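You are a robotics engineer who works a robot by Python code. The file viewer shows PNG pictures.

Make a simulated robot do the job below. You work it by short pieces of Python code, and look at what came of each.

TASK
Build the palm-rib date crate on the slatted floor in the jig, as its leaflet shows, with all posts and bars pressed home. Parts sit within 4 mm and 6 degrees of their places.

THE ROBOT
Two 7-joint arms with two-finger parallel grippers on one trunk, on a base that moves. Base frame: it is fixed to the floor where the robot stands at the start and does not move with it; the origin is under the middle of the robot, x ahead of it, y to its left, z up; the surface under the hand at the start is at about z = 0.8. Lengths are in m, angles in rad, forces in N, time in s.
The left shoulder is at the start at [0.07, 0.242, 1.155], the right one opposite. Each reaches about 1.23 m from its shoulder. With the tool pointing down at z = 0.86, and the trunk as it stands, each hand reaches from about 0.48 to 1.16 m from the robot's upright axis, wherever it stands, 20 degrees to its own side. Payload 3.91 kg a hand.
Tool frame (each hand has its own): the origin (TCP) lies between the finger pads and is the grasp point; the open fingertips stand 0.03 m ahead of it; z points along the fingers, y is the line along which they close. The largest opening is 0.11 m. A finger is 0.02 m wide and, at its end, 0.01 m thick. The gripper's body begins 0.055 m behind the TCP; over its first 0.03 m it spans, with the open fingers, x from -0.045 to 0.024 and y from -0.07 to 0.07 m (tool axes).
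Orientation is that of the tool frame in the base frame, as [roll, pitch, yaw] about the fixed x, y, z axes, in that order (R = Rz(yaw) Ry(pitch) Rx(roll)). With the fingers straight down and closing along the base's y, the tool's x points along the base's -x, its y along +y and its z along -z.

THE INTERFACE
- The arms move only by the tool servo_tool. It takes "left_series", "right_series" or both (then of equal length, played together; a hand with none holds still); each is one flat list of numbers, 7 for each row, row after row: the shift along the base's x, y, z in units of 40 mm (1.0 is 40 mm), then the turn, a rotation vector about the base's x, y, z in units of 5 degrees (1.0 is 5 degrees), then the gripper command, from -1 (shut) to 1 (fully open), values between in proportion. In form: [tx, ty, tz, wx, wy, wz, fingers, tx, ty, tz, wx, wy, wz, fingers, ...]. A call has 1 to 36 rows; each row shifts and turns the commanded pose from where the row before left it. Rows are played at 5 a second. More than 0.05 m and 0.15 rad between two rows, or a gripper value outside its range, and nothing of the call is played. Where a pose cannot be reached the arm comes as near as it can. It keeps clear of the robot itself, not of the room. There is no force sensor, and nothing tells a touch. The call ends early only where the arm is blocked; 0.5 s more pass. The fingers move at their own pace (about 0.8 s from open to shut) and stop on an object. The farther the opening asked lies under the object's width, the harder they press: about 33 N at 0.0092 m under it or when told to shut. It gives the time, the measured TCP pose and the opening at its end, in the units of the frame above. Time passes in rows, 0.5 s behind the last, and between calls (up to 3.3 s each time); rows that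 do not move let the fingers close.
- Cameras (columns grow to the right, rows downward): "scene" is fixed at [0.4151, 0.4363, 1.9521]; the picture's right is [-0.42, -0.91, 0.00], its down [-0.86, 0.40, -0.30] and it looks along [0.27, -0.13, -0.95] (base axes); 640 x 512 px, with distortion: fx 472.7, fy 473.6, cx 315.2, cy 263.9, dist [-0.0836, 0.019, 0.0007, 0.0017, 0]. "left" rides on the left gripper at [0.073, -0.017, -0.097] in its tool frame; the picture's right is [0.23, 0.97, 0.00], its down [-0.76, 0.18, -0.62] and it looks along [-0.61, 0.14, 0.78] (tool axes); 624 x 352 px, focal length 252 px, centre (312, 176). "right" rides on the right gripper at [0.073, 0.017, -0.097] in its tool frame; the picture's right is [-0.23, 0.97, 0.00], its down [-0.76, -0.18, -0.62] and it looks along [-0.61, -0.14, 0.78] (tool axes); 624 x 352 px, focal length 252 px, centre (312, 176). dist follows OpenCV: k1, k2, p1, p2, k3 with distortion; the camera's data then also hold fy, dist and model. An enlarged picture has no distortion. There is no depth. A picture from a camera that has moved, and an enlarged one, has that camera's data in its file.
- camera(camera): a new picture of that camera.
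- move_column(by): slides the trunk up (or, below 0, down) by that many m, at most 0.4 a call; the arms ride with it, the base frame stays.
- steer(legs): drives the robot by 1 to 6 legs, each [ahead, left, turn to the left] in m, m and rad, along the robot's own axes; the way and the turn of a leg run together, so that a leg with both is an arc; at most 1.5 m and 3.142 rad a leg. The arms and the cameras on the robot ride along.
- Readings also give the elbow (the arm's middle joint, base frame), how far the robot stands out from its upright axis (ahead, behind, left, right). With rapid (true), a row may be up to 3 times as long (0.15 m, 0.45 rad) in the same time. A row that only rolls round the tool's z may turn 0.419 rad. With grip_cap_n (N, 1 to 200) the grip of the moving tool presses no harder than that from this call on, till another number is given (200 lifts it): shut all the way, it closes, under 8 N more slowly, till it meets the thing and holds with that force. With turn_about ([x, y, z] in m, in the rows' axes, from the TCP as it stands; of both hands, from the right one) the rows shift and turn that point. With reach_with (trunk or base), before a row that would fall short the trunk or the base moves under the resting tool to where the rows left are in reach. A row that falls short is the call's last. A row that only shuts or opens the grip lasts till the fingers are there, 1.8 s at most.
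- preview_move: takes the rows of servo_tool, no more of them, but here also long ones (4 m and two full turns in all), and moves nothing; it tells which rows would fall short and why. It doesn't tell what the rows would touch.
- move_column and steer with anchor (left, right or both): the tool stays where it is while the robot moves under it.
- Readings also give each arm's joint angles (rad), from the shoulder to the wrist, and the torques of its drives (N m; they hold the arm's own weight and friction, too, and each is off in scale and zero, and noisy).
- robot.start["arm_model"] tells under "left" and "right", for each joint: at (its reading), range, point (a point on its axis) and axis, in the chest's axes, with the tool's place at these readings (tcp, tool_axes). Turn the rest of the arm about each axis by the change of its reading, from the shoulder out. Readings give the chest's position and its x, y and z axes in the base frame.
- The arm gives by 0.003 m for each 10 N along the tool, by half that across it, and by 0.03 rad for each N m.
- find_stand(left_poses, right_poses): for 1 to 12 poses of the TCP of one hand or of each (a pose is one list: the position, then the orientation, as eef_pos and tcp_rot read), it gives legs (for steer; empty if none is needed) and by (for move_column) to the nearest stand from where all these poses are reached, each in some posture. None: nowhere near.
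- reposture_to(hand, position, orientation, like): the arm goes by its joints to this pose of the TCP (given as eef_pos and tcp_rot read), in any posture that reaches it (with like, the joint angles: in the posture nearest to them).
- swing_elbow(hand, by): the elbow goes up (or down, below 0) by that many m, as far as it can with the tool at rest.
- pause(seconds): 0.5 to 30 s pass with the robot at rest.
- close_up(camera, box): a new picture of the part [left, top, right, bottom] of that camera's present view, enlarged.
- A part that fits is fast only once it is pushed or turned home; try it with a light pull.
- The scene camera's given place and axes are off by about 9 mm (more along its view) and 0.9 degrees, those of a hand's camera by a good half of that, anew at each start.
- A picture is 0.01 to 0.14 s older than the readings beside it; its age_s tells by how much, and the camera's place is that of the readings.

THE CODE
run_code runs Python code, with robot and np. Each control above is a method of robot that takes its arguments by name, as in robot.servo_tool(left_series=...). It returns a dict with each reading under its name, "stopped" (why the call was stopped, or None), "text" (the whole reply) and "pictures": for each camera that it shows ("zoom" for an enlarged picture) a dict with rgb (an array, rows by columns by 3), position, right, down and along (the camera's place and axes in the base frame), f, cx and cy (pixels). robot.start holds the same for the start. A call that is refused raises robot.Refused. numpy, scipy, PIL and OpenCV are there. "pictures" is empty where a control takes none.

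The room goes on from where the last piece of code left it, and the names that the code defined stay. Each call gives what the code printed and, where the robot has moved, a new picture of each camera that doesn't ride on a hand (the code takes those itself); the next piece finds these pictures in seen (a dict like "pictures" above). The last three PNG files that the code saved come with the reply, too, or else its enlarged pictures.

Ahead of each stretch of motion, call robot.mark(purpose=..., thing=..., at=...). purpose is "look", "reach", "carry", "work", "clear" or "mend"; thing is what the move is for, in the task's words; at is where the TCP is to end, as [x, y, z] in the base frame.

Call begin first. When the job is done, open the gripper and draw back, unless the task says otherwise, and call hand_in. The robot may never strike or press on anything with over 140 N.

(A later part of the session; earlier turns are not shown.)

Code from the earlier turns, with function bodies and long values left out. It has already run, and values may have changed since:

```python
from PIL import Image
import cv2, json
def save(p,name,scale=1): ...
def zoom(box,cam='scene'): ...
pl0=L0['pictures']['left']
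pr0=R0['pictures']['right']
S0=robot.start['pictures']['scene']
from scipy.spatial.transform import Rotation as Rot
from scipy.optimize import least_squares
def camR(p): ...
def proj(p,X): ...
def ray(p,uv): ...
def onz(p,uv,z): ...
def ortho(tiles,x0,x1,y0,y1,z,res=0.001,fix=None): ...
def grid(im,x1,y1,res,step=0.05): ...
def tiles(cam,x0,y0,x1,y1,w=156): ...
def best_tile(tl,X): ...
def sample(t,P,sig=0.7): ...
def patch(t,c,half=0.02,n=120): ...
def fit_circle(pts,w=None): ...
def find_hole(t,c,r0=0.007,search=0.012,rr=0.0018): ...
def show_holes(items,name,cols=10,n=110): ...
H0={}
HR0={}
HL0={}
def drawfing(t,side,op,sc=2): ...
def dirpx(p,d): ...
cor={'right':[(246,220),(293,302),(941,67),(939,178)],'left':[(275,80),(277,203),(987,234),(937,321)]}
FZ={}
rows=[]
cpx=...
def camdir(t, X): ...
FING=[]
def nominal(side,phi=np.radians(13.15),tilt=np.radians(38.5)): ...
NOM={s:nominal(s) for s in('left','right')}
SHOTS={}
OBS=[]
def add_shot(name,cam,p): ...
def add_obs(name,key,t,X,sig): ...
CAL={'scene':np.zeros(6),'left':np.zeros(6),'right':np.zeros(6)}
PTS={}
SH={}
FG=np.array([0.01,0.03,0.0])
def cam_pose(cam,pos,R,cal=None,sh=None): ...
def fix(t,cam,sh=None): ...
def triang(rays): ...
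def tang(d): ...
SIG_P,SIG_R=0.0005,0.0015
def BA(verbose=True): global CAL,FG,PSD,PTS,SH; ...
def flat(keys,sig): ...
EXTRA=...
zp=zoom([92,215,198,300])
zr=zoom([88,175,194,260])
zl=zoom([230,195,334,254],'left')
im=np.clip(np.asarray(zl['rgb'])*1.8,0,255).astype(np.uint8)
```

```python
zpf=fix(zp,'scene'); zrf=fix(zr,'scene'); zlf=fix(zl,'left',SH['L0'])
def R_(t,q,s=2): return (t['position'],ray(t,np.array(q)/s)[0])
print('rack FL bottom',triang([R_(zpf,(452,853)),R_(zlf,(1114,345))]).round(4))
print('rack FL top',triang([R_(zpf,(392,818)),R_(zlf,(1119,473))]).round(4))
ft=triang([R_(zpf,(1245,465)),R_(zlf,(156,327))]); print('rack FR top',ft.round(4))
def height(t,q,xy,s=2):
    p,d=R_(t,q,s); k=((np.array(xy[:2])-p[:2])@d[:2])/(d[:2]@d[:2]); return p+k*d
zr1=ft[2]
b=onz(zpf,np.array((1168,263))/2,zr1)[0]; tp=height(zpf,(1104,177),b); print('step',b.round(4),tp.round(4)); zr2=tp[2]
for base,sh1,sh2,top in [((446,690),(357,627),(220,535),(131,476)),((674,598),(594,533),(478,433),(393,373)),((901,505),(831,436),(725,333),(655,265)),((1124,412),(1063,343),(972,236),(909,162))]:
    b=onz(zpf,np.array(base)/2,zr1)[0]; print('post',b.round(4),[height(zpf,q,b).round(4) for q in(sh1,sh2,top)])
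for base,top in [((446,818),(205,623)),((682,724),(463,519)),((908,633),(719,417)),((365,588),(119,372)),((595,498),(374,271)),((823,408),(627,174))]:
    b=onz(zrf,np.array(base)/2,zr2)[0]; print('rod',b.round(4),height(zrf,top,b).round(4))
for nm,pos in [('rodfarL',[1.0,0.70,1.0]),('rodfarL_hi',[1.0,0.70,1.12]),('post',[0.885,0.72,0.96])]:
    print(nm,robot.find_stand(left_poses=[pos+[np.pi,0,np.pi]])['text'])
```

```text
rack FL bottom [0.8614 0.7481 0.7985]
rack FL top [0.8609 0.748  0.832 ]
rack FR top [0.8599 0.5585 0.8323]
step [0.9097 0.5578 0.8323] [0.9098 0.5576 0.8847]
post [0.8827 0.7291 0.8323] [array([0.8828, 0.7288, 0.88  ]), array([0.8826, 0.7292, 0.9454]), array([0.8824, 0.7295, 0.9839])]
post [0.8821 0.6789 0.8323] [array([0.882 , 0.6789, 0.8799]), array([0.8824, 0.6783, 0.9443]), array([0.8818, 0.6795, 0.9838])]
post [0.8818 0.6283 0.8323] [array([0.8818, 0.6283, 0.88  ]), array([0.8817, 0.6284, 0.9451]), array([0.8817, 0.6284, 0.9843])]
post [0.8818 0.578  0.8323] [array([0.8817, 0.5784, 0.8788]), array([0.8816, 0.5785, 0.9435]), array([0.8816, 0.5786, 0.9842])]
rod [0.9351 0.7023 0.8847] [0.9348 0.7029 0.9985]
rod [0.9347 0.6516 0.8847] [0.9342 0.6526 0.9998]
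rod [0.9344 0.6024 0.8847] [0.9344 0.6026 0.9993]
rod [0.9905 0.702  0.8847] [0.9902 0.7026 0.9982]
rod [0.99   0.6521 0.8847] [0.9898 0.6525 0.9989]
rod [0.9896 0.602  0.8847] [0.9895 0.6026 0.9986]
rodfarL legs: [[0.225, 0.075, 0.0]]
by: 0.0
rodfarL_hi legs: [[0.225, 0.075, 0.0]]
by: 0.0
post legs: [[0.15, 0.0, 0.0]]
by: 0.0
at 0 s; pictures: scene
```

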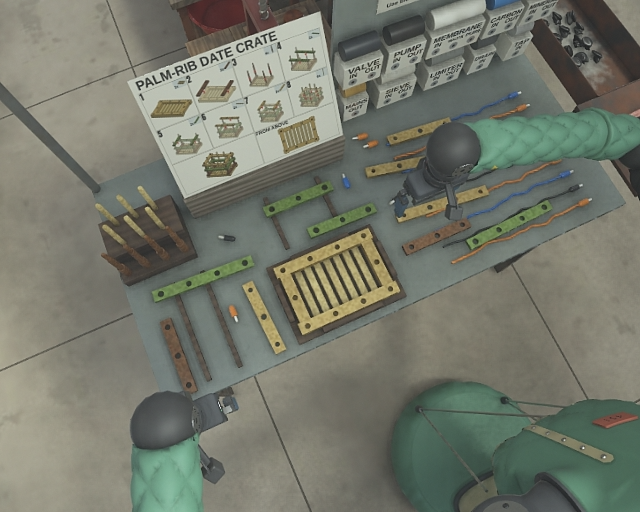

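```python
z=zoom([330,0,624,352],'left'); save(z,'a.png',2)
AM=robot.start['arm_model']
def fk(side,q,chest=None):
    m=AM[side]; T=np.eye(4); ax=[];pt=[]
    for i in range(7):
        a=np.array(m['axis'][i]); a=a/np.linalg.norm(a); p=np.array(m['point'][i])
        ax.append(T[:3,:3]@a); pt.append(T[:3,:3]@p+T[:3,3])
        R=Rot.from_rotvec(a*(q[i]-m['at'][i])).as_matrix(); M=np.eye(4); M[:3,:3]=R; M[:3,3]=p-R@p; T=T@M
    p=T[:3,:3]@m['tcp']+T[:3,3]; R=T[:3,:3]@np.array(m['tool_axes']).T
    J=np.array([np.r_[np.cross(a,p-c),a] for a,c in zip(ax,pt)]).T
    return p,R,J,np.array(pt)
CH0=(np.array(robot.start['chest position']),np.array(robot.start['chest axes']).T)
def Rdown(yaw): return Rot.from_euler('xyz',[np.pi,0,yaw]).as_matrix()
def track(side,q,P,yaw0,yaw1,base,n=25):
    c=CH0[0]+base; Rc=CH0[1]; q=np.array(q,float); p0=Rc@fk(side,q)[0]+c; rg=np.array(AM[side]['range'])
    for s in np.linspace(0,1,n):
        pt=Rc.T@(p0+(np.array(P)-p0)*s-c); Rt=Rc.T@Rdown(yaw0+(yaw1-yaw0)*s)
        for it in range(6):
            p,R,J,_=fk(side,q); e=np.r_[pt-p,Rot.from_matrix(Rt@R.T).as_rotvec()]
            Jp=J.T@np.linalg.inv(J@J.T+1e-4*np.eye(6)); u=(q-rg.mean(1))/(rg[:,1]-rg[:,0])*2
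            q=np.clip(q+Jp@e-(np.eye(7)-Jp@J)@(u**5)*0.1,rg[:,0],rg[:,1])
    return q,np.linalg.norm(e),Rc@fk(side,q)[3][3]+c
pi=np.pi
for base in ([0.07,0.25,0],[0.1,0.18,0]):
    print(base)
    for side,tg in(('left',[('BL',[0.645,0.689,0.83],pi),('pl',[0.654,0.376,0.865],pi),('post',[0.883,0.729,0.96],pi),('rod',[0.99,0.703,1.1],pi),('near',[0.578,0.156,1.0],pi),('nearhi',[0.578,0.23,1.2],pi),('GLL',[0.796,0.565,0.84],pi/2),('GLL',[0.796,0.565,0.84],3*pi/2)]),('right',[('BR',[0.656,-0.023,0.83],pi/2),('BR',[0.656,-0.023,0.83],3*pi/2),('GLR',[0.605,-0.216,0.83],pi/2),('YSR',[0.946,-0.13,0.83],pi/2),('near',[0.578,0.266,0.92],pi/2),('near',[0.578,0.266,0.92],3*pi/2),('sh',[0.654,0.156,0.865],pi)])):
        for nm,P,y in tg:
            q,e,el=track(side,AM[side]['at'],P,pi,y,np.array(base)); print(' ',side,nm,round(y,2),q.round(2),round(e,4),el.round(2))
```

```text
[0.07, 0.25, 0]
  left BL 3.14 [-0.77  2.09  0.26  2.16  1.59 -0.9   0.85] 0.0 [0.36 0.96 1.33]
  left pl 3.14 [-1.08  2.56  0.76  2.21  1.63 -0.92  1.44] 0.0002 [0.56 0.77 1.35]
  left post 3.14 [-0.92  2.29  0.56  1.6   2.02 -1.11  0.43] 0.0 [0.46 0.89 1.36]
  left rod 3.14 [-0.98  2.44  0.76  1.26  2.12 -1.37  0.31] 0.0 [0.51 0.82 1.37]
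  left near 3.14 [-1.13  2.57  1.23  2.2   1.81 -1.18  1.76] 0.2871 [0.57 0.76 1.35]
  left nearhi 3.14 [-0.79  2.57  1.27  2.15  2.21 -1.31  1.47] 0.1004 [0.48 0.76 1.48]
  left GLL 1.57 [-1.04  2.41  0.57  1.89  1.81 -0.89 -0.7 ] 0.0 [0.51 0.84 1.34]
  left GLL 4.71 [-1.02  2.44  0.53  1.89  1.85 -0.85  2.42] 0.0 [0.52 0.83 1.35]
  right BR 1.57 [ 1.44  1.09 -1.72  2.21 -1.78  1.4  -0.43] 0.0 [ 0.42 -0.45  1.11]
  right BR 4.71 [ 1.76  1.03 -2.1   2.21 -1.71  1.22 -3.  ] 0.5357 [ 0.44 -0.44  1.2 ]
  right GLR 1.57 [ 1.33  1.47 -1.62  2.21 -1.76  1.36 -0.81] 0.0 [ 0.23 -0.53  1.13]
  right YSR 1.57 [ 1.48  0.86 -1.69  1.45 -1.61  1.38 -0.97] 0.0 [ 0.52 -0.38  1.12]
  right near 1.57 [ 1.71  0.5  -1.81  2.27 -1.59  1.36  0.18] 0.0 [ 0.63 -0.22  1.21]
  right near 4.71 [ 1.69  0.51 -1.79  2.27 -1.6   1.38 -2.96] 0.0 [ 0.63 -0.22  1.21]
  right sh 3.14 [ 1.58  0.74 -1.8   2.19 -1.7   1.39 -1.68] 0.0 [ 0.57 -0.33  1.15]
[0.1, 0.18, 0]
  left BL 3.14 [ 0.18  1.41 -0.38  2.15  1.33 -1.5   0.63] 0.0 [0.22 0.95 1.06]
  left pl 3.14 [-0.99  2.45  0.63  2.29  1.59 -0.89  1.39] 0.0 [0.55 0.75 1.37]
  left post 3.14 [-0.84  2.2   0.48  1.61  2.   -1.12  0.34] 0.0 [0.44 0.85 1.35]
  left rod 3.14 [-0.92  2.36  0.68  1.29  2.12 -1.36  0.24] 0.0 [0.5  0.79 1.38]
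  left near 3.14 [-1.06  2.57  1.16  2.32  1.81 -1.13  1.75] 0.1671 [0.59 0.69 1.38]
  left nearhi 3.14 [-0.66  2.54  1.16  2.27  2.25 -1.28  1.4 ] 0.0 [0.47 0.7  1.51]
  left GLL 1.57 [-0.96  2.3   0.47  1.93  1.79 -0.88 -0.78] 0.0 [0.5  0.82 1.34]
  left GLL 4.71 [-0.94  2.33  0.43  1.93  1.82 -0.84  2.35] 0.0 [0.5  0.8  1.36]
  right BR 1.57 [ 1.46  0.98 -1.76  2.27 -1.8   1.4  -0.25] 0.0 [ 0.5  -0.49  1.11]
  right BR 4.71 [ 1.74  0.92 -2.08  2.27 -1.74  1.22 -3.  ] 0.3515 [ 0.52 -0.47  1.2 ]
  right GLR 1.57 [ 1.34  1.41 -1.65  2.33 -1.81  1.38 -0.63] 0.0 [ 0.29 -0.59  1.13]
  right YSR 1.57 [ 1.49  0.83 -1.71  1.56 -1.62  1.37 -0.82] 0.0 [ 0.56 -0.43  1.12]
  right near 1.57 [ 1.73  0.34 -1.81  2.23 -1.57  1.33  0.3 ] 0.0 [ 0.69 -0.21  1.23]
  right near 4.71 [ 1.7   0.35 -1.79  2.23 -1.58  1.36 -2.84] 0.0 [ 0.69 -0.21  1.21]
  right sh 3.14 [ 1.6   0.59 -1.82  2.2  -1.69  1.37 -1.53] 0.0 [ 0.64 -0.33  1.16]
at 0 s; pictures: a.png
```

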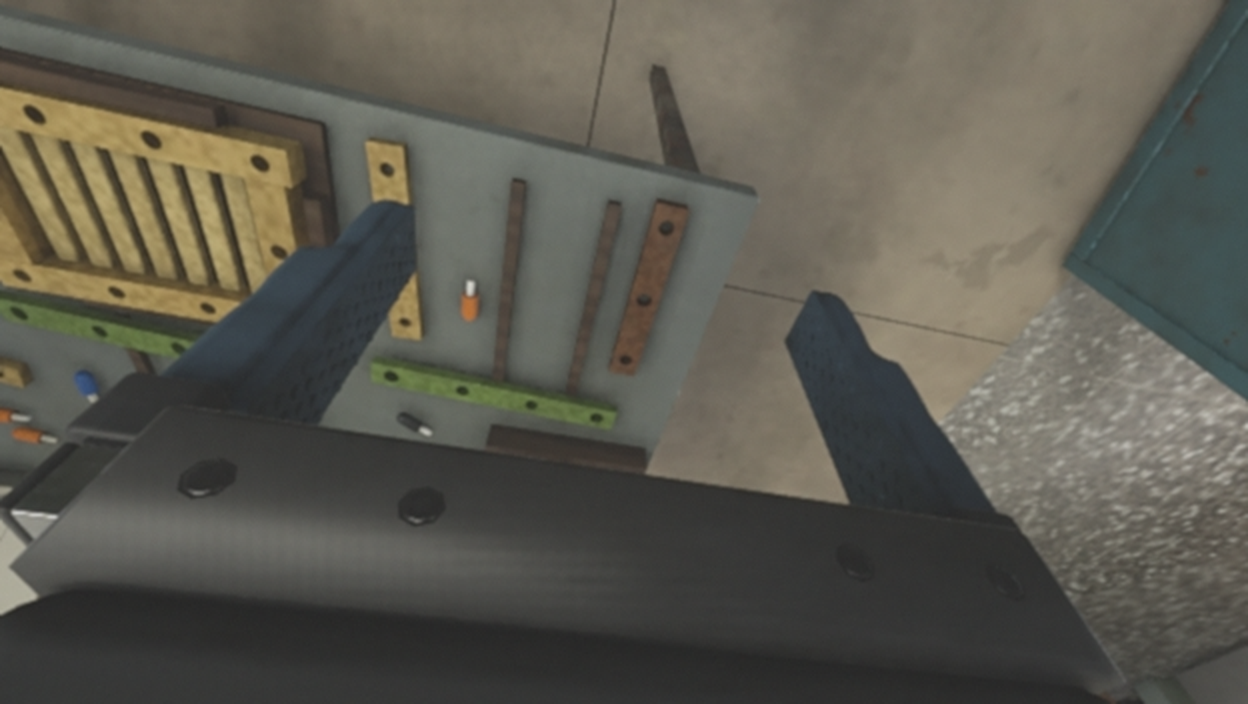

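```python
qL=np.array([1.48,1.0,1.7,2.1,1.7,-1.4,1.6])
p,R,J,_=fk('left',qL); print(p.round(3),R.round(2))
def ik(side,q,P,yaw,base,qref,it=150):
    c=CH0[0]+base; Rc=CH0[1]; q=np.array(q,float); rg=np.array(AM[side]['range']); pt=Rc.T@(np.array(P)-c); Rt=Rc.T@Rdown(yaw)
    for i in range(it):
        p,R,J,_=fk(side,q); e=np.r_[pt-p,Rot.from_matrix(Rt@R.T).as_rotvec()]; e=e*min(1,0.2/(np.linalg.norm(e)+1e-9))
        Jp=J.T@np.linalg.inv(J@J.T+1e-4*np.eye(6)); g=(q-qref)*[1,0,1,0,0.3,0.3,0]
        q=np.clip(q+Jp@e-(np.eye(7)-Jp@J)@g*0.2*(i<it-10),rg[:,0],rg[:,1])
    return q,np.linalg.norm(e),Rc@fk(side,q)[3][3]+c
for base in ([0.07,0.25,0],[0.10,0.18,0],[0.05,0.30,0]):
    print(base)
    for nm,P,y in [('BL',[0.645,0.689,0.95],pi),('pl',[0.654,0.376,0.865],pi),('post',[0.883,0.729,0.96],pi),('rod',[0.99,0.703,1.1],pi),('nearR',[0.578,0.156,1.0],pi),('farR',[0.728,0.156,1.0],pi),('nearhi',[0.578,0.23,1.2],pi),('GLL',[0.796,0.565,0.84],3*pi/2),('GSF',[0.895,0.262,0.85],3*pi/2)]:
        q,e,el=ik('left',qL,P,y,np.array(base),qL); print(' ',nm,round(y,2),q.round(2),round(e,4),el.round(2))
```

```text
[-0.213  0.758  0.147] [[-0.06  0.98 -0.2 ]
 [-1.   -0.08 -0.06]
 [-0.07  0.19  0.98]]
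[0.07, 0.25, 0]
  BL 3.14 [ 2.66  0.25  2.57  2.24  2.86 -0.39 -0.14] 0.2 [0.41 0.65 1.6 ]
  pl 3.14 [ 2.71 -0.13  2.57  2.51  2.57 -0.15  0.97] 0.2 [0.39 0.44 1.63]
  post 3.14 [ 2.46  0.24  2.57  1.69  2.86 -0.77 -0.22] 0.2 [0.49 0.64 1.54]
  rod 3.14 [ 2.42  0.11  2.57  1.31  2.86 -1.17 -0.24] 0.2 [0.52 0.58 1.54]
  nearR 3.14 [ 2.84 -0.4   2.57  2.51  1.6   0.98  2.33] 0.2 [0.32 0.3  1.63]
  farR 3.14 [ 2.97 -0.4   2.57  2.38  2.86 -1.16 -0.08] 0.2 [0.26 0.3  1.65]
  nearhi 3.14 [ 2.97 -0.4   2.57  2.39  1.13  1.29  2.53] 0.2 [0.26 0.3  1.65]
  GLL 4.71 [ 2.45  0.09  2.57  2.07  2.86 -0.4   1.66] 0.2 [0.51 0.56 1.55]
  GSF 4.71 [ 2.56 -0.4   2.57  1.86  2.86 -0.95  1.72] 0.2 [0.44 0.3  1.56]
[0.1, 0.18, 0]
  BL 3.14 [ 2.68  0.34  2.57  2.2   2.86 -0.39 -0.27] 0.1888 [0.42 0.62 1.59]
  pl 3.14 [ 2.64 -0.04  2.57  2.51  2.42 -0.12  0.92] 0.2 [0.46 0.42 1.62]
  post 3.14 [ 2.46  0.33  2.57  1.68  2.86 -0.75 -0.29] 0.2 [0.51 0.62 1.53]
  rod 3.14 [ 2.45  0.21  2.57  1.35  2.86 -1.12 -0.3 ] 0.2 [0.53 0.56 1.54]
  nearR 3.14 [ 2.84 -0.4   2.57  2.51  1.51  0.92  2.23] 0.2 [0.35 0.23 1.63]
  farR 3.14 [ 2.97 -0.4   2.57  2.43  2.86 -1.04 -0.04] 0.2 [0.29 0.23 1.65]
  nearhi 3.14 [ 2.97 -0.4   2.57  2.43  1.03  1.26  2.47] 0.2 [0.29 0.23 1.65]
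  GLL 4.71 [ 2.43  0.19  2.57  2.06  2.86 -0.37  1.56] 0.2 [0.54 0.54 1.53]
  GSF 4.71 [ 2.57 -0.37  2.57  1.94  2.86 -0.85  1.68] 0.2 [0.47 0.25 1.57]
[0.05, 0.3, 0]
  BL 3.14 [ 2.67  0.19  2.57  2.26  2.86 -0.39 -0.05] 0.2 [0.39 0.67 1.61]
  pl 3.14 [ 2.78 -0.19  2.57  2.51  2.66 -0.16  1.01] 0.2 [0.34 0.46 1.65]
  post 3.14 [ 2.45  0.16  2.57  1.69  2.86 -0.8  -0.17] 0.2 [0.48 0.65 1.55]
  rod 3.14 [ 2.4   0.05  2.57  1.28  2.86 -1.2  -0.19] 0.2 [0.51 0.59 1.53]
  nearR 3.14 [ 2.84 -0.4   2.57  2.51  1.66  1.01  2.4 ] 0.2 [0.3  0.35 1.63]
  farR 3.14 [ 2.97 -0.4   2.57  2.34  2.86 -1.24 -0.08] 0.2 [0.24 0.35 1.65]
  nearhi 3.14 [ 2.97 -0.4   2.57  2.36  1.19  1.31  2.57] 0.2 [0.24 0.35 1.65]
  GLL 4.71 [ 2.47  0.02  2.57  2.08  2.86 -0.44  1.72] 0.2 [0.48 0.58 1.56]
  GSF 4.71 [ 2.54 -0.4   2.57  1.82  2.86 -1.01  1.76] 0.2 [0.43 0.35 1.56]
at 0 s; pictures: none, as the robot has not moved
```

```python
for qL in (np.array([1.48,1.0,-1.7,2.1,-1.7,1.4,-1.6]),np.array([1.48,1.0,-1.7,2.1,1.44,-1.4,1.54])):
    p,R,J,_=fk('left',qL); print(p.round(3),R.round(2).tolist())
qL=np.array([1.48,1.0,-1.7,2.1,1.44,-1.4,1.54])
for base in ([0.07,0.25,0],[0.10,0.18,0],[0.05,0.30,0]):
    print(base)
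    for nm,P,y in [('BL',[0.645,0.689,0.95],pi),('pl',[0.654,0.376,0.865],pi),('post',[0.883,0.729,0.96],pi),('rod',[0.99,0.703,1.1],pi),('nearR',[0.578,0.156,1.0],pi),('farR',[0.728,0.156,1.0],pi),('nearhi',[0.578,0.23,1.2],pi),('GLL',[0.796,0.565,0.84],3*pi/2),('GSF',[0.895,0.262,0.85],3*pi/2)]:
        q,e,el=ik('left',qL,P,y,np.array(base),qL); print(' ',nm,round(y,2),q.round(2),round(e,4),el.round(2))
```

```text
[ 0.634  0.244 -0.299] [[-0.91, -0.42, -0.0], [-0.42, 0.91, -0.02], [0.01, -0.02, -1.0]]
[ 0.634  0.244 -0.299] [[-0.91, -0.42, 0.0], [-0.42, 0.91, -0.02], [0.01, -0.02, -1.0]]
[0.07, 0.25, 0]
  BL 3.14 [ 1.58  1.4  -1.61  2.19  1.55 -1.54  0.8 ] 0.0 [0.27 1.02 1.16]
  pl 3.14 [ 1.49  0.81 -1.7   2.21  1.41 -1.45  1.41] 0.0 [0.54 0.86 1.12]
  post 3.14 [ 1.6   1.07 -1.62  1.6   1.58 -1.55  0.53] 0.0 [0.43 0.95 1.16]
  rod 3.14 [ 1.72  0.84 -1.57  1.26  1.63 -1.72  0.42] 0.0 [0.52 0.87 1.22]
  nearR 3.14 [ 1.63  0.36 -1.56  2.17  1.64 -1.57  1.81] 0.0 [0.66 0.65 1.19]
  farR 3.14 [ 1.63  0.36 -1.58  1.87  1.63 -1.57  1.5 ] 0.0 [0.66 0.65 1.19]
  nearhi 3.14 [ 1.86  0.5  -1.36  2.15  1.98 -1.72  1.7 ] 0.0 [0.61 0.72 1.3 ]
  GLL 4.71 [ 1.48  1.   -1.7   1.89  1.46 -1.39  2.47] 0.0 [0.46 0.93 1.12]
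  GSF 4.71 [ 1.5   0.44 -1.68  1.54  1.51 -1.43  2.69] 0.0 [0.64 0.69 1.11]
[0.1, 0.18, 0]
  BL 3.14 [ 1.57  1.54 -1.61  2.19  1.55 -1.54  0.65] 0.0 [0.23 0.96 1.15]
  pl 3.14 [ 1.48  0.97 -1.71  2.29  1.4  -1.45  1.34] 0.0 [0.5  0.85 1.12]
  post 3.14 [ 1.6   1.17 -1.62  1.61  1.58 -1.55  0.44] 0.0 [0.42 0.91 1.16]
  rod 3.14 [ 1.73  0.94 -1.56  1.29  1.62 -1.73  0.35] 0.0 [0.51 0.84 1.21]
  nearR 3.14 [ 1.64  0.5  -1.56  2.31  1.65 -1.56  1.81] 0.0 [0.66 0.65 1.19]
  farR 3.14 [ 1.64  0.5  -1.58  2.01  1.63 -1.57  1.51] 0.0 [0.66 0.65 1.19]
  nearhi 3.14 [ 1.88  0.65 -1.35  2.27  2.03 -1.72  1.68] 0.0 [0.6  0.72 1.3 ]
  GLL 4.71 [ 1.48  1.13 -1.7   1.93  1.46 -1.39  2.39] 0.0 [0.43 0.9  1.13]
  GSF 4.71 [ 1.5   0.58 -1.68  1.68  1.49 -1.42  2.68] 0.0 [0.64 0.69 1.12]
[0.05, 0.3, 0]
  BL 3.14 [ 1.58  1.3  -1.62  2.19  1.55 -1.54  0.89] 0.0 [0.3  1.05 1.16]
  pl 3.14 [ 1.5   0.7  -1.7   2.13  1.43 -1.45  1.45] 0.0 [0.56 0.86 1.12]
  post 3.14 [ 1.6   0.99 -1.62  1.58  1.58 -1.54  0.59] 0.0 [0.45 0.98 1.16]
  rod 3.14 [ 1.72  0.76 -1.57  1.22  1.64 -1.71  0.46] 0.0 [0.53 0.89 1.22]
  nearR 3.14 [ 1.63  0.27 -1.56  2.06  1.64 -1.57  1.79] 0.0 [0.65 0.65 1.19]
  farR 3.14 [ 1.63  0.27 -1.58  1.76  1.63 -1.57  1.49] 0.0 [0.65 0.65 1.19]
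  nearhi 3.14 [ 1.85  0.4  -1.37  2.06  1.94 -1.72  1.71] 0.0 [0.61 0.72 1.3 ]
  GLL 4.71 [ 1.48  0.9  -1.7   1.85  1.46 -1.4   2.53] 0.0 [0.48 0.95 1.12]
  GSF 4.71 [ 1.5   0.34 -1.68  1.44  1.52 -1.43  2.68] 0.0 [0.64 0.69 1.11]
at 0 s; pictures: none, as the robot has not moved
```

```python
LOG=[]
def note_r(r):
    global LAST; LAST=r; LOG.append({k:v for k,v in r.items() if k not in('pictures','text')}); return r
robot.mark(purpose='reach',thing='brown short bars, from a stand in front of the jig',at=[0.537,0.875,1.116])
r=note_r(robot.steer(legs=[[0.07,0.25,0.0]],anchor='right'))
print(r['text']); print(r['pictures'].keys())
```

```text
time: 5.7
left_eef_pos: [0.537, 0.8776, 1.117]
left_tcp_rot: [-3.14, -0.002, 3.14]
left_opening: 0.1099
left_joint angles: [0.51, 2.091, -0.515, 2.136, 1.983, -1.377, 0.265]
left_joint torques: [6.36, 38.29, 17.81, -5.37, 0.53, 0.28, 0.0]
left_elbow: [0.0455, 0.972, 1.3925]
right_eef_pos: [0.6842, 0.0629, 1.0724]
right_tcp_rot: [-3.139, -0.002, -3.139]
right_opening: 0.1101
right_joint angles: [1.398, 0.873, -1.127, 2.175, -1.489, 1.888, -1.852]
right_joint torques: [37.34, 13.45, 22.74, 0.46, 0.38, -0.16, 0.17]
right_elbow: [0.51, -0.3839, 1.1042]
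trunk travel left (down, up): [-0.6, 0.34]
robot x, y, heading: [0.0703, 0.2526, 0.002]
stands out: [0.67, 0.27, 0.814, 0.724]
chest position: [0.077, 0.2531, 1.1544]
chest axes: [[1.0, -0.0003, -0.0062], [0.0003, 1.0, -0.0022], [0.0062, 0.0022, 1.0]]
dict_keys([])
at 6 s; pictures: scene
```

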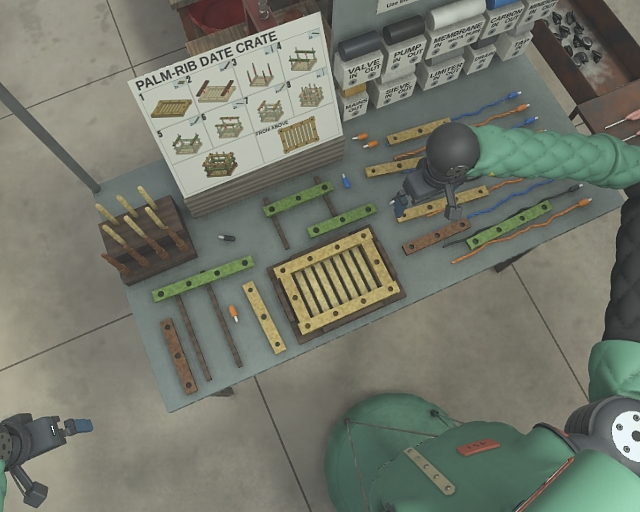

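```python
DIA={}
def dia(k):
    b,i=k[0].rstrip('_'),k[1]
    if b=='F': return 0.0135
    n=4 if b[:2] in('GL','YL') else 3
    if 0<i<n-1: return 0.0145
    return {'B':0.0137,'G':0.016,'Y':0.0118}[b[0]]
# fill in holes seen by the scene camera only
KN=dict(PTS)
for k,(t,c,r) in H0.items():
    if k not in KN:
        zz={'F':0.8326,'GSF':0.8195,'GSN':0.8192}.get(k[0],0.8105); tf=fix(t,'scene'); d=camR(tf)@camdir(t,c); KN[k]=tf['position']+d*(zz-tf['position'][2])/d[2]
KN['YLN',2]=(KN['YLN',1]+KN['YLN',3])/2; KN['YLF',2]=2*KN['YLF',1]-KN['YLF',0]; KN['YLF',3]=3*KN['YLF',1]-2*KN['YLF',0]; KN['YSR',2]=2*KN['YSR',1]-KN['YSR',0]
def tool_of(p,side):
    R=camR(p)@NOM[side][1].T; return np.array(p['position'])-R@NOM[side][0],R
def hidden(side,X,p,op):
    tp,tR=tool_of(p,side); c=cam_pose(side,*NOM[side])[0]; x=(np.array(X)-tp)@tR
    P=c+np.linspace(0,1,200)[:,None]*(x-c)*min(1,0.16/max(1e-6,x[2]-c[2]))
    body=(P[:,2]<-0.053)&(P[:,0]<0.026)&(np.abs(P[:,1])<0.08)
    fing=(P[:,2]<0.031)&(P[:,2]>-0.06)&(np.abs(P[:,0])<0.0125)&(np.abs(P[:,1])>op/2-0.002)&(np.abs(P[:,1])<op/2+0.012+0.15*(0.03-P[:,2]))
    return body.any() or fing.any()
def getzoom(cam,p,uv,w):
    H,W=p['rgb'].shape[:2]; h=w*H/W
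    x0=int(np.clip(uv[0]-w/2,0,W-w)); y0=int(np.clip(uv[1]-h/2,0,H-np.ceil(h)))
    return zoom([x0,y0,x0+int(w),y0+int(np.ceil(h))],cam)
def look(side,name,keys=None,search=0.003,w=156,add=True,quiet=False,maxd=0.6,png=None):
    p=robot.camera(camera=side)['pictures'][side]; pf=fix(p,side); H,W=p['rgb'].shape[:2]
    if add: add_shot(name,side,p)
    tl=[]; out={}; items=[]
    for k in (keys if keys is not None else KN):
        X=KN[k]; dist=np.linalg.norm(X-pf['position'])
        if (X-pf['position'])@pf['along']<0.02 or (side!='scene' and dist>maxd): continue
        u,v=proj(pf,X)[0]; rp=0.009/dist*p['f']
        if not(rp<u<W-rp and rp<v<H-rp): continue
        if side!='scene' and hidden(side,X,p,LAST[side+'_opening']): continue
        t,m=best_tile(tl,X) if tl else (None,-1)
        if m<0.013/dist:
            t0=getzoom(side,p,(u,v),w); t=fix(t0,side); t['raw']=t0; tl.append(t)
        c,r,e,g=find_hole(t,X,dia(k)/2,search)
        ok=e<0.00016 and abs(2*r-dia(k))<0.0012
        items.append(('%s%d %.1f%s'%(k[0],k[1],r*2000,'' if ok else ' X'),t,c,r))
        if ok:
            out[k]=(t,c,r)
            if add: OBS.append((name,k,camdir(t,c),(0.00008/dist+0.00012) if side!='scene' else 0.00012))
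    if not quiet: print(name,' '.join('%s%d(%.1f,%.1f)'%(k[0],k[1],*((v[1]-KN[k])[:2]*1000)) for k,v in out.items()))
    if png and items: show_holes(items,png)
    return p,out
def cmp_read(p,side):
    tp,tR=tool_of(p,side); Rr=Rot.from_euler('xyz',LAST[side+'_tcp_rot']).as_matrix()
    print(side,'cam-derived tool minus reading',((tp-LAST[side+'_eef_pos'])*1000).round(2),(Rot.from_matrix(tR@Rr.T).as_rotvec()*1000).round(2))
pR1,o=look('right','R1'); cmp_read(pR1,'right')
pL1,o=look('left','L1'); cmp_read(pL1,'left'); save(pL1,'a.png',2)
```

```text
R1 F0(-1.5,-2.7) F1(-1.3,-2.2) F2(-1.2,-1.9) F3(-1.0,-1.6) GSF2(-1.4,-1.6) BR0(-0.7,-1.6) BR1(-0.6,-1.5) BR2(-0.5,-1.6) GLR0(-0.5,-1.7) GLR1(-0.4,-1.9) GLR2(-0.4,-2.1) GLR3(-0.3,-2.5) YLN1(-0.6,-1.5) YLN3(-0.3,-1.8) YLF0(-0.8,-1.3) YLF1(-0.6,-1.4) YSR0(-0.5,-1.3) YSR1(-0.1,-1.6) YLN0(-0.8,-1.4) YLN2(-0.5,-2.1) YLF2(-0.6,-2.4)
right cam-derived tool minus reading [-1.35 -0.87 -0.57] [-1.76 -1.33 -1.83]
L1 BL1(-1.8,0.8) BL2(-1.5,0.6) YSL1(-1.6,1.8)
left cam-derived tool minus reading [-0.08  0.67  0.22] [-0.58 -0.09  1.32]
at 6 s; pictures: a.png
```

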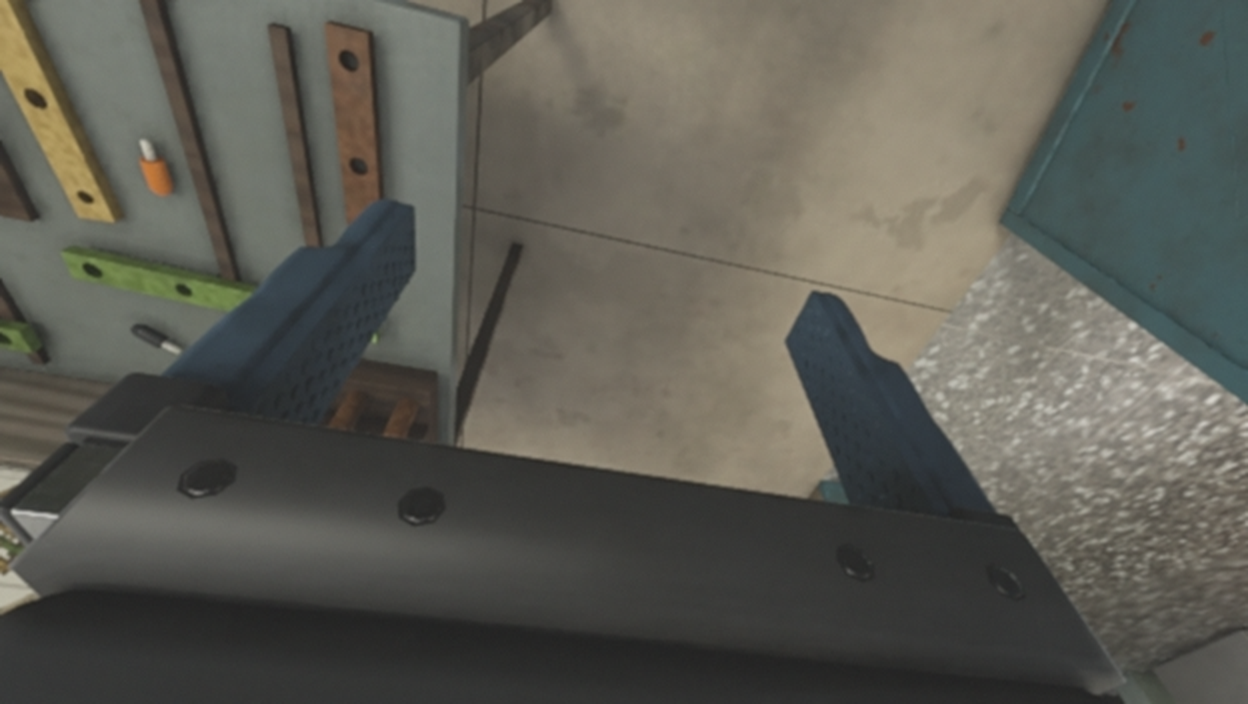

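```python
from scipy.spatial.transform import Slerp
CMD={}
def set_cmd(side,p,R,op): CMD[side]=dict(p=np.array(p,float),R=np.array(R),op=op)
def W(p,R=None,op=None,r=0.0,v=0.045,hold=0):
    if R is not None and np.isscalar(R): R=Rdown(R)
    return dict(p=np.array(p,float),R=R,op=op,r=r,v=v,hold=hold)
def plan(side,wps,start=None,ramp=2.0,minrows=1):
    s=start or CMD[side]; P=[s['p']];Rs=[s['R']];O=[s['op']];V=[];RR=[0]
    for w in wps:
        P.append(w['p']);Rs.append(Rs[-1] if w['R'] is None else w['R']);O.append(O[-1] if w['op'] is None else w['op']);V.append(w['v']);RR.append(w['r'])
    n=len(P)-1; P=np.array(P); L=np.linalg.norm(np.diff(P,axis=0),axis=1); RR[-1]=0
    sl=Slerp(np.arange(n+1),Rot.from_matrix(np.array(Rs)))
    u=np.linspace(0,n,n*200+1); X=np.stack([np.interp(u,np.arange(n+1),P[:,k]) for k in range(3)],1)
    for i in range(1,n):
        if RR[i]>0 and L[i-1]>1e-6 and L[i]>1e-6:
            a=min(RR[i]/L[i-1],1.0 if i==1 else 0.5); b=min(RR[i]/L[i],1.0 if i==n-1 else 0.5); m=(u>=i-a)&(u<=i+b)
            t=np.where(u[m]<i,0.5*(u[m]-(i-a))/a,0.5+0.5*(u[m]-i)/b)[:,None]
            A=P[i]+(P[i-1]-P[i])*a; B=P[i]+(P[i+1]-P[i])*b; X[m]=(1-t)**2*A+2*t*(1-t)*P[i]+t*t*B
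    Q=sl(u); dth=(Q[1:]*Q[:-1].inv()).magnitude(); dp=np.linalg.norm(np.diff(X,axis=0),axis=1)
    seg=np.minimum((u[:-1]+1e-9).astype(int),n-1); dt=np.maximum(np.maximum(dp/np.array(V)[seg],dth/0.14),1e-6)
    T=np.r_[0,np.cumsum(dt)]; rp=min(ramp,T[-1]); N=max(minrows,int(np.ceil(T[-1]+rp)))
    tt=np.linspace(0,N,N*50+1); sp=np.clip(np.minimum(tt,N-tt)/max(rp,1e-3),0,1); ss=np.r_[0,np.cumsum((sp[1:]+sp[:-1])/2)]; ss=ss/ss[-1]*T[-1]
    uu=np.interp(ss[50::50],T,u); uu[-1]=n
    out=[dict(p=np.array([np.interp(x,u,X[:,k]) for k in range(3)]),R=sl(x).as_matrix(),op=float(np.interp(x,np.arange(n+1),O))) for x in uu]
    return out
def hold(last,n,op=None): return [dict(p=last['p'],R=last['R'],op=last['op'] if op is None else op) for _ in range(n)]
def series(side,poses):
    c=CMD[side]; rows=[]
    for q in poses:
        rows+=list((q['p']-c['p'])/0.04)+list(np.degrees(Rot.from_matrix(q['R']@c['R'].T).as_rotvec())/5)+[float(np.clip(q['op']/0.055-1,-1,1))]; c=q
    return [float(x) for x in rows]
def status(r=None):
    r=r or LAST
    for s in CMD:
        Rr=Rot.from_euler('xyz',r[s+'_tcp_rot']).as_matrix()
        print(s,np.round(r[s+'_eef_pos'],4),'err mm',((np.array(r[s+'_eef_pos'])-CMD[s]['p'])*1000).round(1),'mrad',(Rot.from_matrix(Rr@CMD[s]['R'].T).as_rotvec()*1000).round(1),'open',r[s+'_opening'],'q',np.round(r[s+'_joint angles'],2))
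    print('t',r['time'],'stopped',r['stopped'])
def go(left=None,right=None,check=True,quiet=False,**kw):
    d={k:v for k,v in(('left',left),('right',right)) if v}; n=max(len(v) for v in d.values())
    assert n<=36,('too many rows',n)
    d={k:v+hold(v[-1],n-len(v)) for k,v in d.items()}
    args={k+'_series':series(k,v) for k,v in d.items()}
    if check:
        pv=robot.preview_move(**args); global PV; PV=pv
        if not preview_ok(pv): print('PREVIEW:',pv['text']); raise RuntimeError('preview')
    r=note_r(robot.servo_tool(**args,**kw))
    for k,v in d.items(): CMD[k]=dict(v[-1])
    if r['stopped'] or not quiet: status(r)
    if r['stopped']: print(r['text']); raise RuntimeError('stopped')
    return r
base=np.array([0.07,0.25,0]); tgt=[0.635,0.689,0.95]
q1,e,el=ik('left',qL,tgt,pi,base,qL); q0=np.array(LAST['left_joint angles'])
for s in np.linspace(0,1,6):
    p,R,_,pt=fk('left',q0+(q1-q0)*s); print((CH0[1]@p+CH0[0]+base).round(3),R[:,2].round(2))
robot.mark(purpose='reach',thing='left brown short bar',at=[0.645,0.689,0.831])
r=note_r(robot.reposture_to(hand='left',position=tgt,orientation=[pi,0,pi],like=[float(x) for x in q1]))
print(r['text'])
set_cmd('left',tgt,Rdown(pi),0.11); set_cmd('right',[0.6835,0.0622,1.0722],Rdown(pi),0.11)
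status()
```

```text
[0.53  0.875 1.123] [ 0.01  0.   -1.  ]
[0.527 0.875 1.063] [ 0.01 -0.07 -1.  ]
[0.543 0.846 1.009] [ 0.   -0.12 -0.99]
[0.572 0.799 0.971] [-0.01 -0.13 -0.99]
[0.605 0.743 0.952] [-0.01 -0.09 -1.  ]
[0.635 0.689 0.95 ] [ 0.01  0.   -1.  ]
time: 11.0
left_eef_pos: [0.6351, 0.6892, 0.9509]
left_tcp_rot: [-3.14, -0.002, -3.141]
left_opening: 0.1099
left_joint angles: [1.518, 1.424, -1.536, 2.234, 1.552, -1.559, 0.81]
left_joint torques: [21.9, 5.17, 19.67, 0.47, 0.43, 0.22, 0.11]
left_elbow: [0.2564, 1.0233, 1.1507]
right_eef_pos: [0.6839, 0.0627, 1.0726]
right_tcp_rot: [-3.139, -0.002, -3.139]
right_opening: 0.1101
right_joint angles: [1.405, 0.874, -1.133, 2.178, -1.485, 1.885, -1.848]
right_joint torques: [39.03, 9.5, 23.53, -0.54, 0.21, -0.28, 0.17]
right_elbow: [0.5096, -0.3844, 1.1073]
trunk travel left (down, up): [-0.6, 0.34]
robot x, y, heading: [0.0702, 0.2525, 0.002]
stands out: [0.67, 0.27, 0.858, 0.725]
chest position: [0.0788, 0.2535, 1.1554]
chest axes: [[1.0, -0.0003, -0.0074], [0.0003, 1.0, -0.0015], [0.0074, 0.0015, 1.0]]
left [0.6351 0.6892 0.9509] err mm [0.1 0.2 0.9] mrad [-1.6  2.   0.6] open 0.1099 q [ 1.52  1.42 -1.54  2.23  1.55 -1.56  0.81]
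right [0.6839 0.0627 1.0726] err mm [0.4 0.5 0.4] mrad [-2.6  2.   2.6] open 0.1101 q [ 1.4   0.87 -1.13  2.18 -1.48  1.88 -1.85]
t 11.0 stopped None
at 11 s; pictures: scene
```

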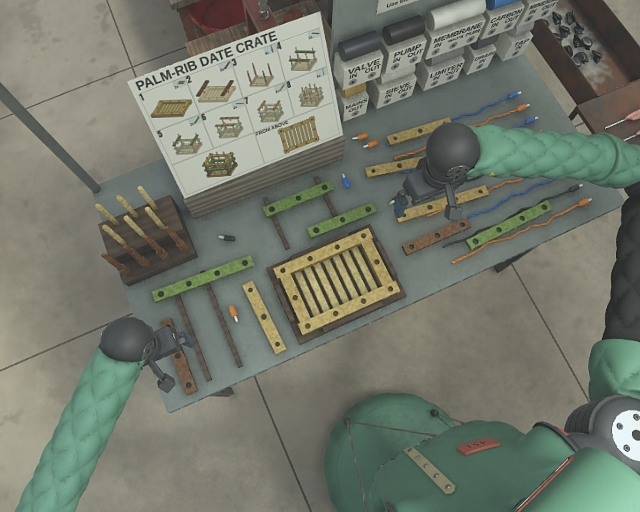

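```python
pL2,o=look('left','L2',png='b.png'); cmp_read(pL2,'left'); save(pL2,'a.png',2)
def bar_pose(b,K=None):
    K=K or KN; P=np.array([K[b,i] for i in range(4) if (b,i) in K]); c=P.mean(0); d=P[0]-P[-1]
    return c,np.arctan2(d[1],d[0]),np.arcsin(d[2]/np.linalg.norm(d)),np.linalg.norm(d)
for b in('BL','BR','GLL','GLR','GSF','GSN','YLN','YLF','YSL','YSR'):
    c,a,t,l=bar_pose(b); print(b,c.round(4),round(a,4),round(t,4),round(l,4))
c,a,_,_=bar_pose('BR')
pr=plan('right',[W([c[0],c[1]+0.01,0.92],a,0.06)]); print(len(pr))
pv=robot.preview_move(right_series=series('right',pr)); print(pv)
```

```text
L2 BL0(-0.2,-1.3) BL1(-0.5,-1.3) YSL0(-0.2,-2.0) GLL0(-0.1,-1.4) GLL1(-0.0,-1.6) YSL1(-0.4,-2.1)
left cam-derived tool minus reading [ 0.02 -0.99  1.03] [-0.77 -0.27 -0.08]
BL [0.6446 0.6893 0.8105] -0.0034 0.0003 0.1501
BR [ 0.6562 -0.0231  0.8105] 1.5657 -0.0008 0.1499
GLL [0.7957 0.5646 0.8195] 1.5151 -0.0002 0.2204
GLR [ 0.605  -0.2163  0.8105] 1.6022 -0.0006 0.2197
GSF [0.8947 0.2617 0.8195] 1.5667 -0.0002 0.1501
GSN [0.7933 0.1826 0.8192] 1.5778 0.0937 0.1501
YLN [ 0.7294 -0.0802  0.8105] 1.4618 -0.0001 0.22
YLF [ 0.8662 -0.0625  0.8106] 1.3645 -0.0001 0.2192
YSL [0.6469 0.464  0.8105] 0.0537 -0.0002 0.1501
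YSR [ 0.9465 -0.1298  0.8105] 1.4847 -0.0006 0.15
14
{'stopped': None, 'text': 'every row is in reach', 'every row is in reach': '', 'pictures': {}}
at 11 s; pictures: scene, b.png, a.png
```

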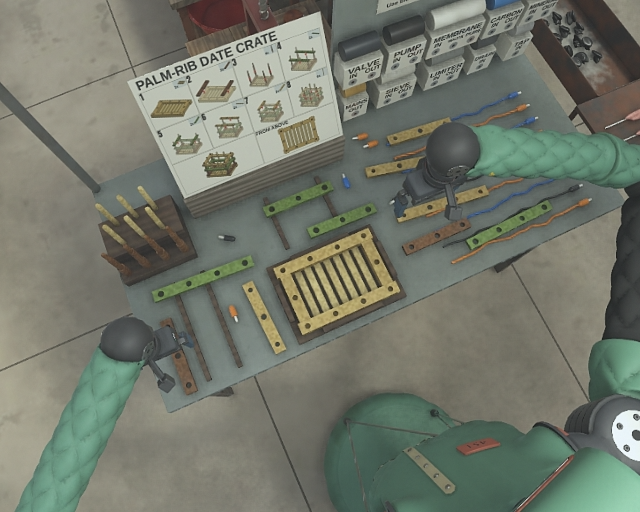

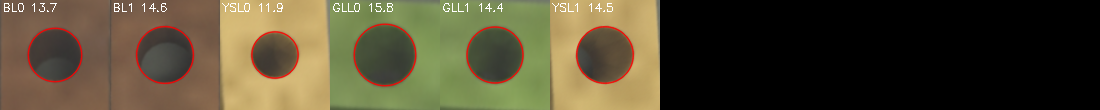

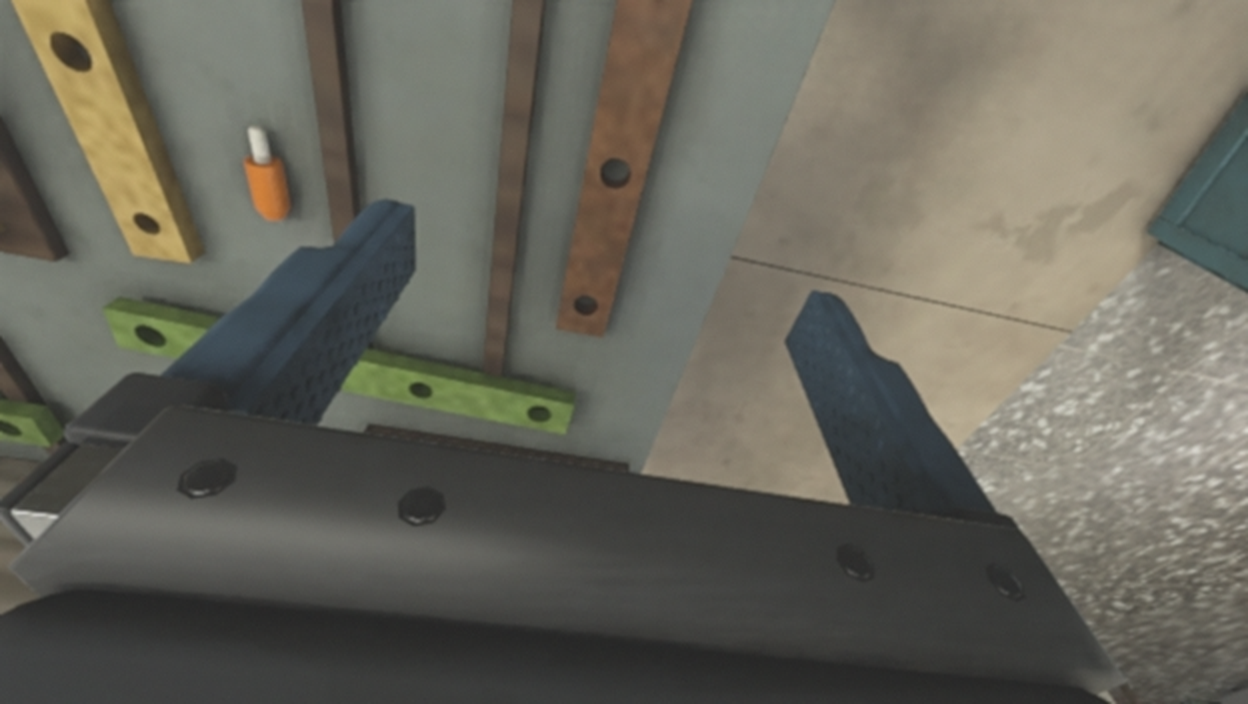

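```python
def preview_ok(pv): return pv['text'].strip()=='every row is in reach'
robot.mark(purpose='reach',thing='right brown short bar',at=[0.656,-0.023,0.831])
go(right=pr)
pR2,o=look('right','R2',png='b.png'); cmp_read(pR2,'right'); save(pR2,'a.png',2)
SIG_P,SIG_R=0.0007,0.0015
BA(); KN.update(PTS)
print({n:(v*1000).round(1).tolist() for n,v in SH.items()})
for b in('BL','BR'): print(b,bar_pose(b))
print(PTS['F',0],PSD['F',0])
```

```text
left [0.6351 0.6892 0.9509] err mm [0.1 0.2 0.9] mrad [-1.6  2.   0.6] open 0.1099 q [ 1.55  1.42 -1.57  2.23  1.56 -1.56  0.81]
right [ 0.6545 -0.0138  0.9215] err mm [-1.7 -0.7  1.5] mrad [ 0.   1.6 -4.7] open 0.0602 q [ 1.28  1.09 -1.32  2.26 -1.68  1.65 -0.41]
t 15.2 stopped None
R2 BR1(-0.2,-2.3) BR2(-0.2,-2.1) GLR0(-0.1,-2.3) YLN1(-0.4,-2.0) YLF1(-1.1,-1.8) YLF2(-1.0,-2.6)
right cam-derived tool minus reading [ 1.25 -1.29 -0.6 ] [-3.14  2.23  3.2 ]
cost 13.9 {'S': 0.18, 'R0': 0.1, 'L0': 0.14, 'R1': 0.1, 'L1': 0.14, 'L2': 0.12, 'R2': 0.12, 'fing': 0.28}
scene [ -1.8  -1.1   0.8 -19.3   3.1 -11.3] sd [2.  1.8 1.4 1.6 1.7 0.9]
left [ 1.9 -0.5  2.5 -4.2 -0.1  0.3] sd [0.3 0.6 1.1 1.9 1.4 1.1]
right [-2.3  3.6 -0.   3.5  4.5  4.8] sd [0.3 0.6 1.1 1.5 1.4 1.1]
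FG [0.0096 0.03   0.0004]
{'R0': [-0.1, -0.8, 0.1, -1.1, -0.2, 0.1], 'L0': [-0.6, -0.5, -0.4, 0.1, 0.2, 0.2], 'R1': [0.7, -0.1, 0.4, 1.5, 0.1, -0.5], 'L1': [0.4, -0.3, 0.5, -1.2, -0.7, -0.6], 'L2': [-0.0, 0.7, -0.8, 0.9, 0.2, 0.4], 'R2': [-0.4, 1.0, 0.2, 0.3, -0.2, -0.3]}
BL (array([0.64367154, 0.68868194, 0.81059479]), np.float64(-0.0029615913158279987), np.float64(-0.00047621761743693646), np.float64(0.15018301291688455))
BR (array([ 0.65569683, -0.02411983,  0.81053691]), np.float64(1.566182701599444), np.float64(-0.0006092495359572043), np.float64(0.15008374783980988))
[0.72828942 0.37548195 0.83258547] [0.00059629 0.00040735 0.00132203]
at 15 s; pictures: scene, b.png, a.png
```

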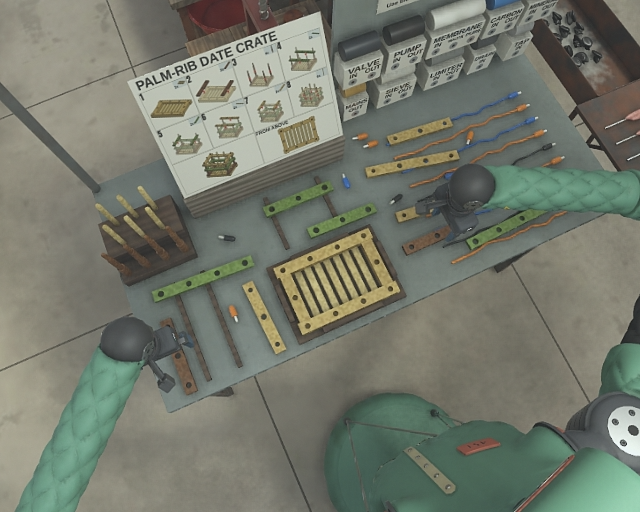

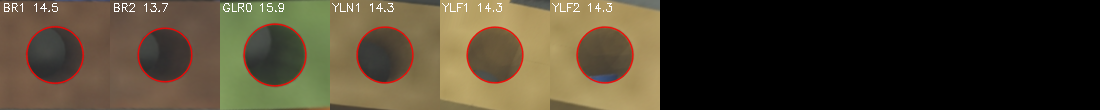

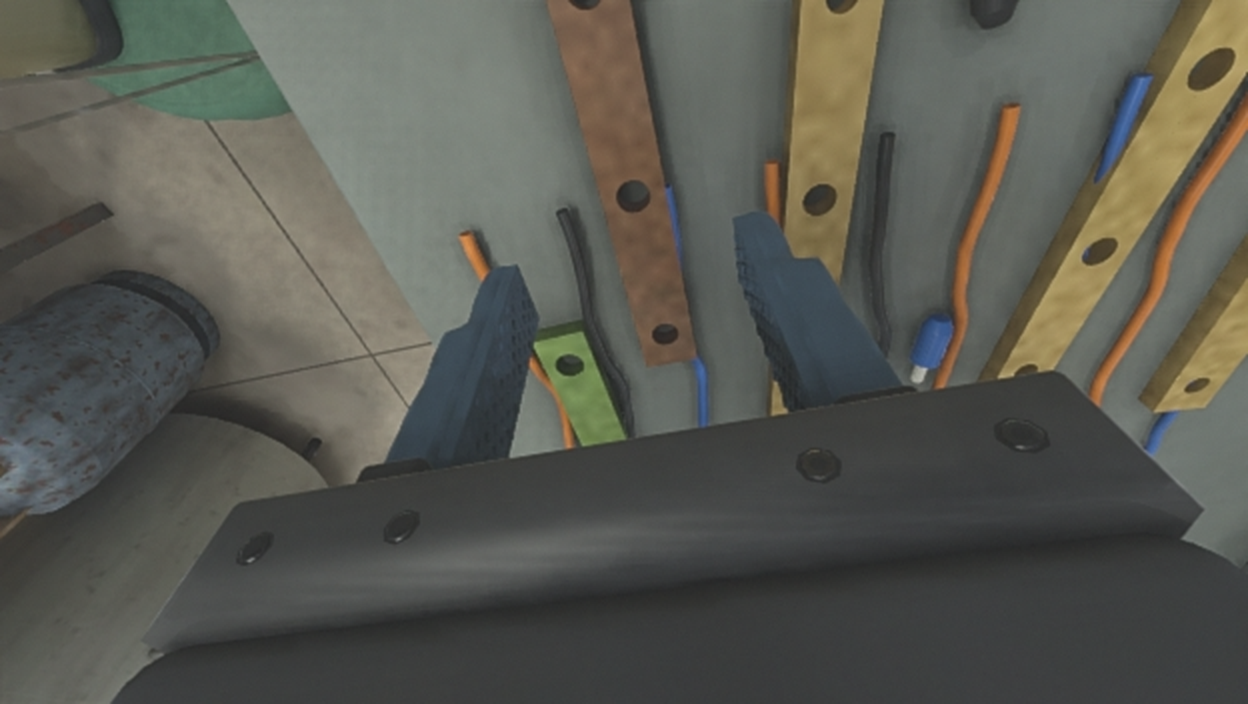

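```python
def true_tool(side,p,sh):
    tp,tR=tool_of(p,side); return tp+sh[:3],Rot.from_rotvec(sh[3:]).as_matrix()@tR
def sync(side,tp,tR,rot=True):
    c=CMD[side]; print(side,'true-cmd',((tp-c['p'])*1000).round(1),(Rot.from_matrix(tR@c['R'].T).as_rotvec()*1000).round(1))
    c['p']=tp.copy()
    if rot: c['R']=tR.copy()
def setop(poses,op,i0=0,i1=None):
    for q in poses[i0:i1]: q['op']=op
    return poses
sync('left',*true_tool('left',pL2,SH['L2'])); sync('right',*true_tool('right',pR2,SH['R2']))
c,a,_,_=bar_pose('BL'); gl=c+0.02*np.array([np.cos(a+pi),np.sin(a+pi),0]); gl[2]=0.831
pl=setop(plan('left',[W(gl+[0,0,0.04],a+pi,r=0.03,v=0.035),W(gl,v=0.02)]),0.052)
c,a,_,_=bar_pose('BR'); gr=c+0.02*np.array([np.cos(a),np.sin(a),0]); gr[2]=0.831
pr=setop(plan('right',[W(gr+[0,0,0.04],a,r=0.03,v=0.035),W(gr,v=0.02)],minrows=len(pl)),0.052)
print(len(pl),len(pr))
robot.mark(purpose='reach',thing='both brown short bars',at=[float(x) for x in gl])
go(left=pl+hold(pl[-1],1)+hold(pl[-1],1,0.0),right=pr+hold(pr[-1],1)+hold(pr[-1],1,0.0))
pL3=robot.camera(camera='left')['pictures']['left']; pR3=robot.camera(camera='right')['pictures']['right']
save(pL3,'a.png',2); save(pR3,'b.png',2); cmp_read(pL3,'left'); cmp_read(pR3,'right')
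```

```text
left true-cmd [ 0.1 -0.1  1.1] [-1.4  2.   1. ]
right true-cmd [-0.8 -1.   1.1] [-2.8  3.6 -1.8]
7 7
left [0.6233 0.6895 0.8305] err mm [-0.4  0.8 -0.5] mrad [-2.6  1.  -3.6] open 0.0268 q [ 1.38  1.42 -1.64  2.22  1.38 -1.37  0.82]
right [ 0.6547 -0.0041  0.8316] err mm [-1.1  0.   0.6] mrad [ 1.  -3.6  6.8] open 0.0269 q [ 1.18  1.07 -1.4   2.24 -1.84  1.54 -0.42]
t 17.8 stopped None
left cam-derived tool minus reading [ 0.06 -1.08  0.65] [ 1.3  -3.42 -1.01]
right cam-derived tool minus reading [-0.48 -0.84 -0.24] [ 0.5   1.85 -2.87]
at 18 s; pictures: scene, a.png, b.png
```

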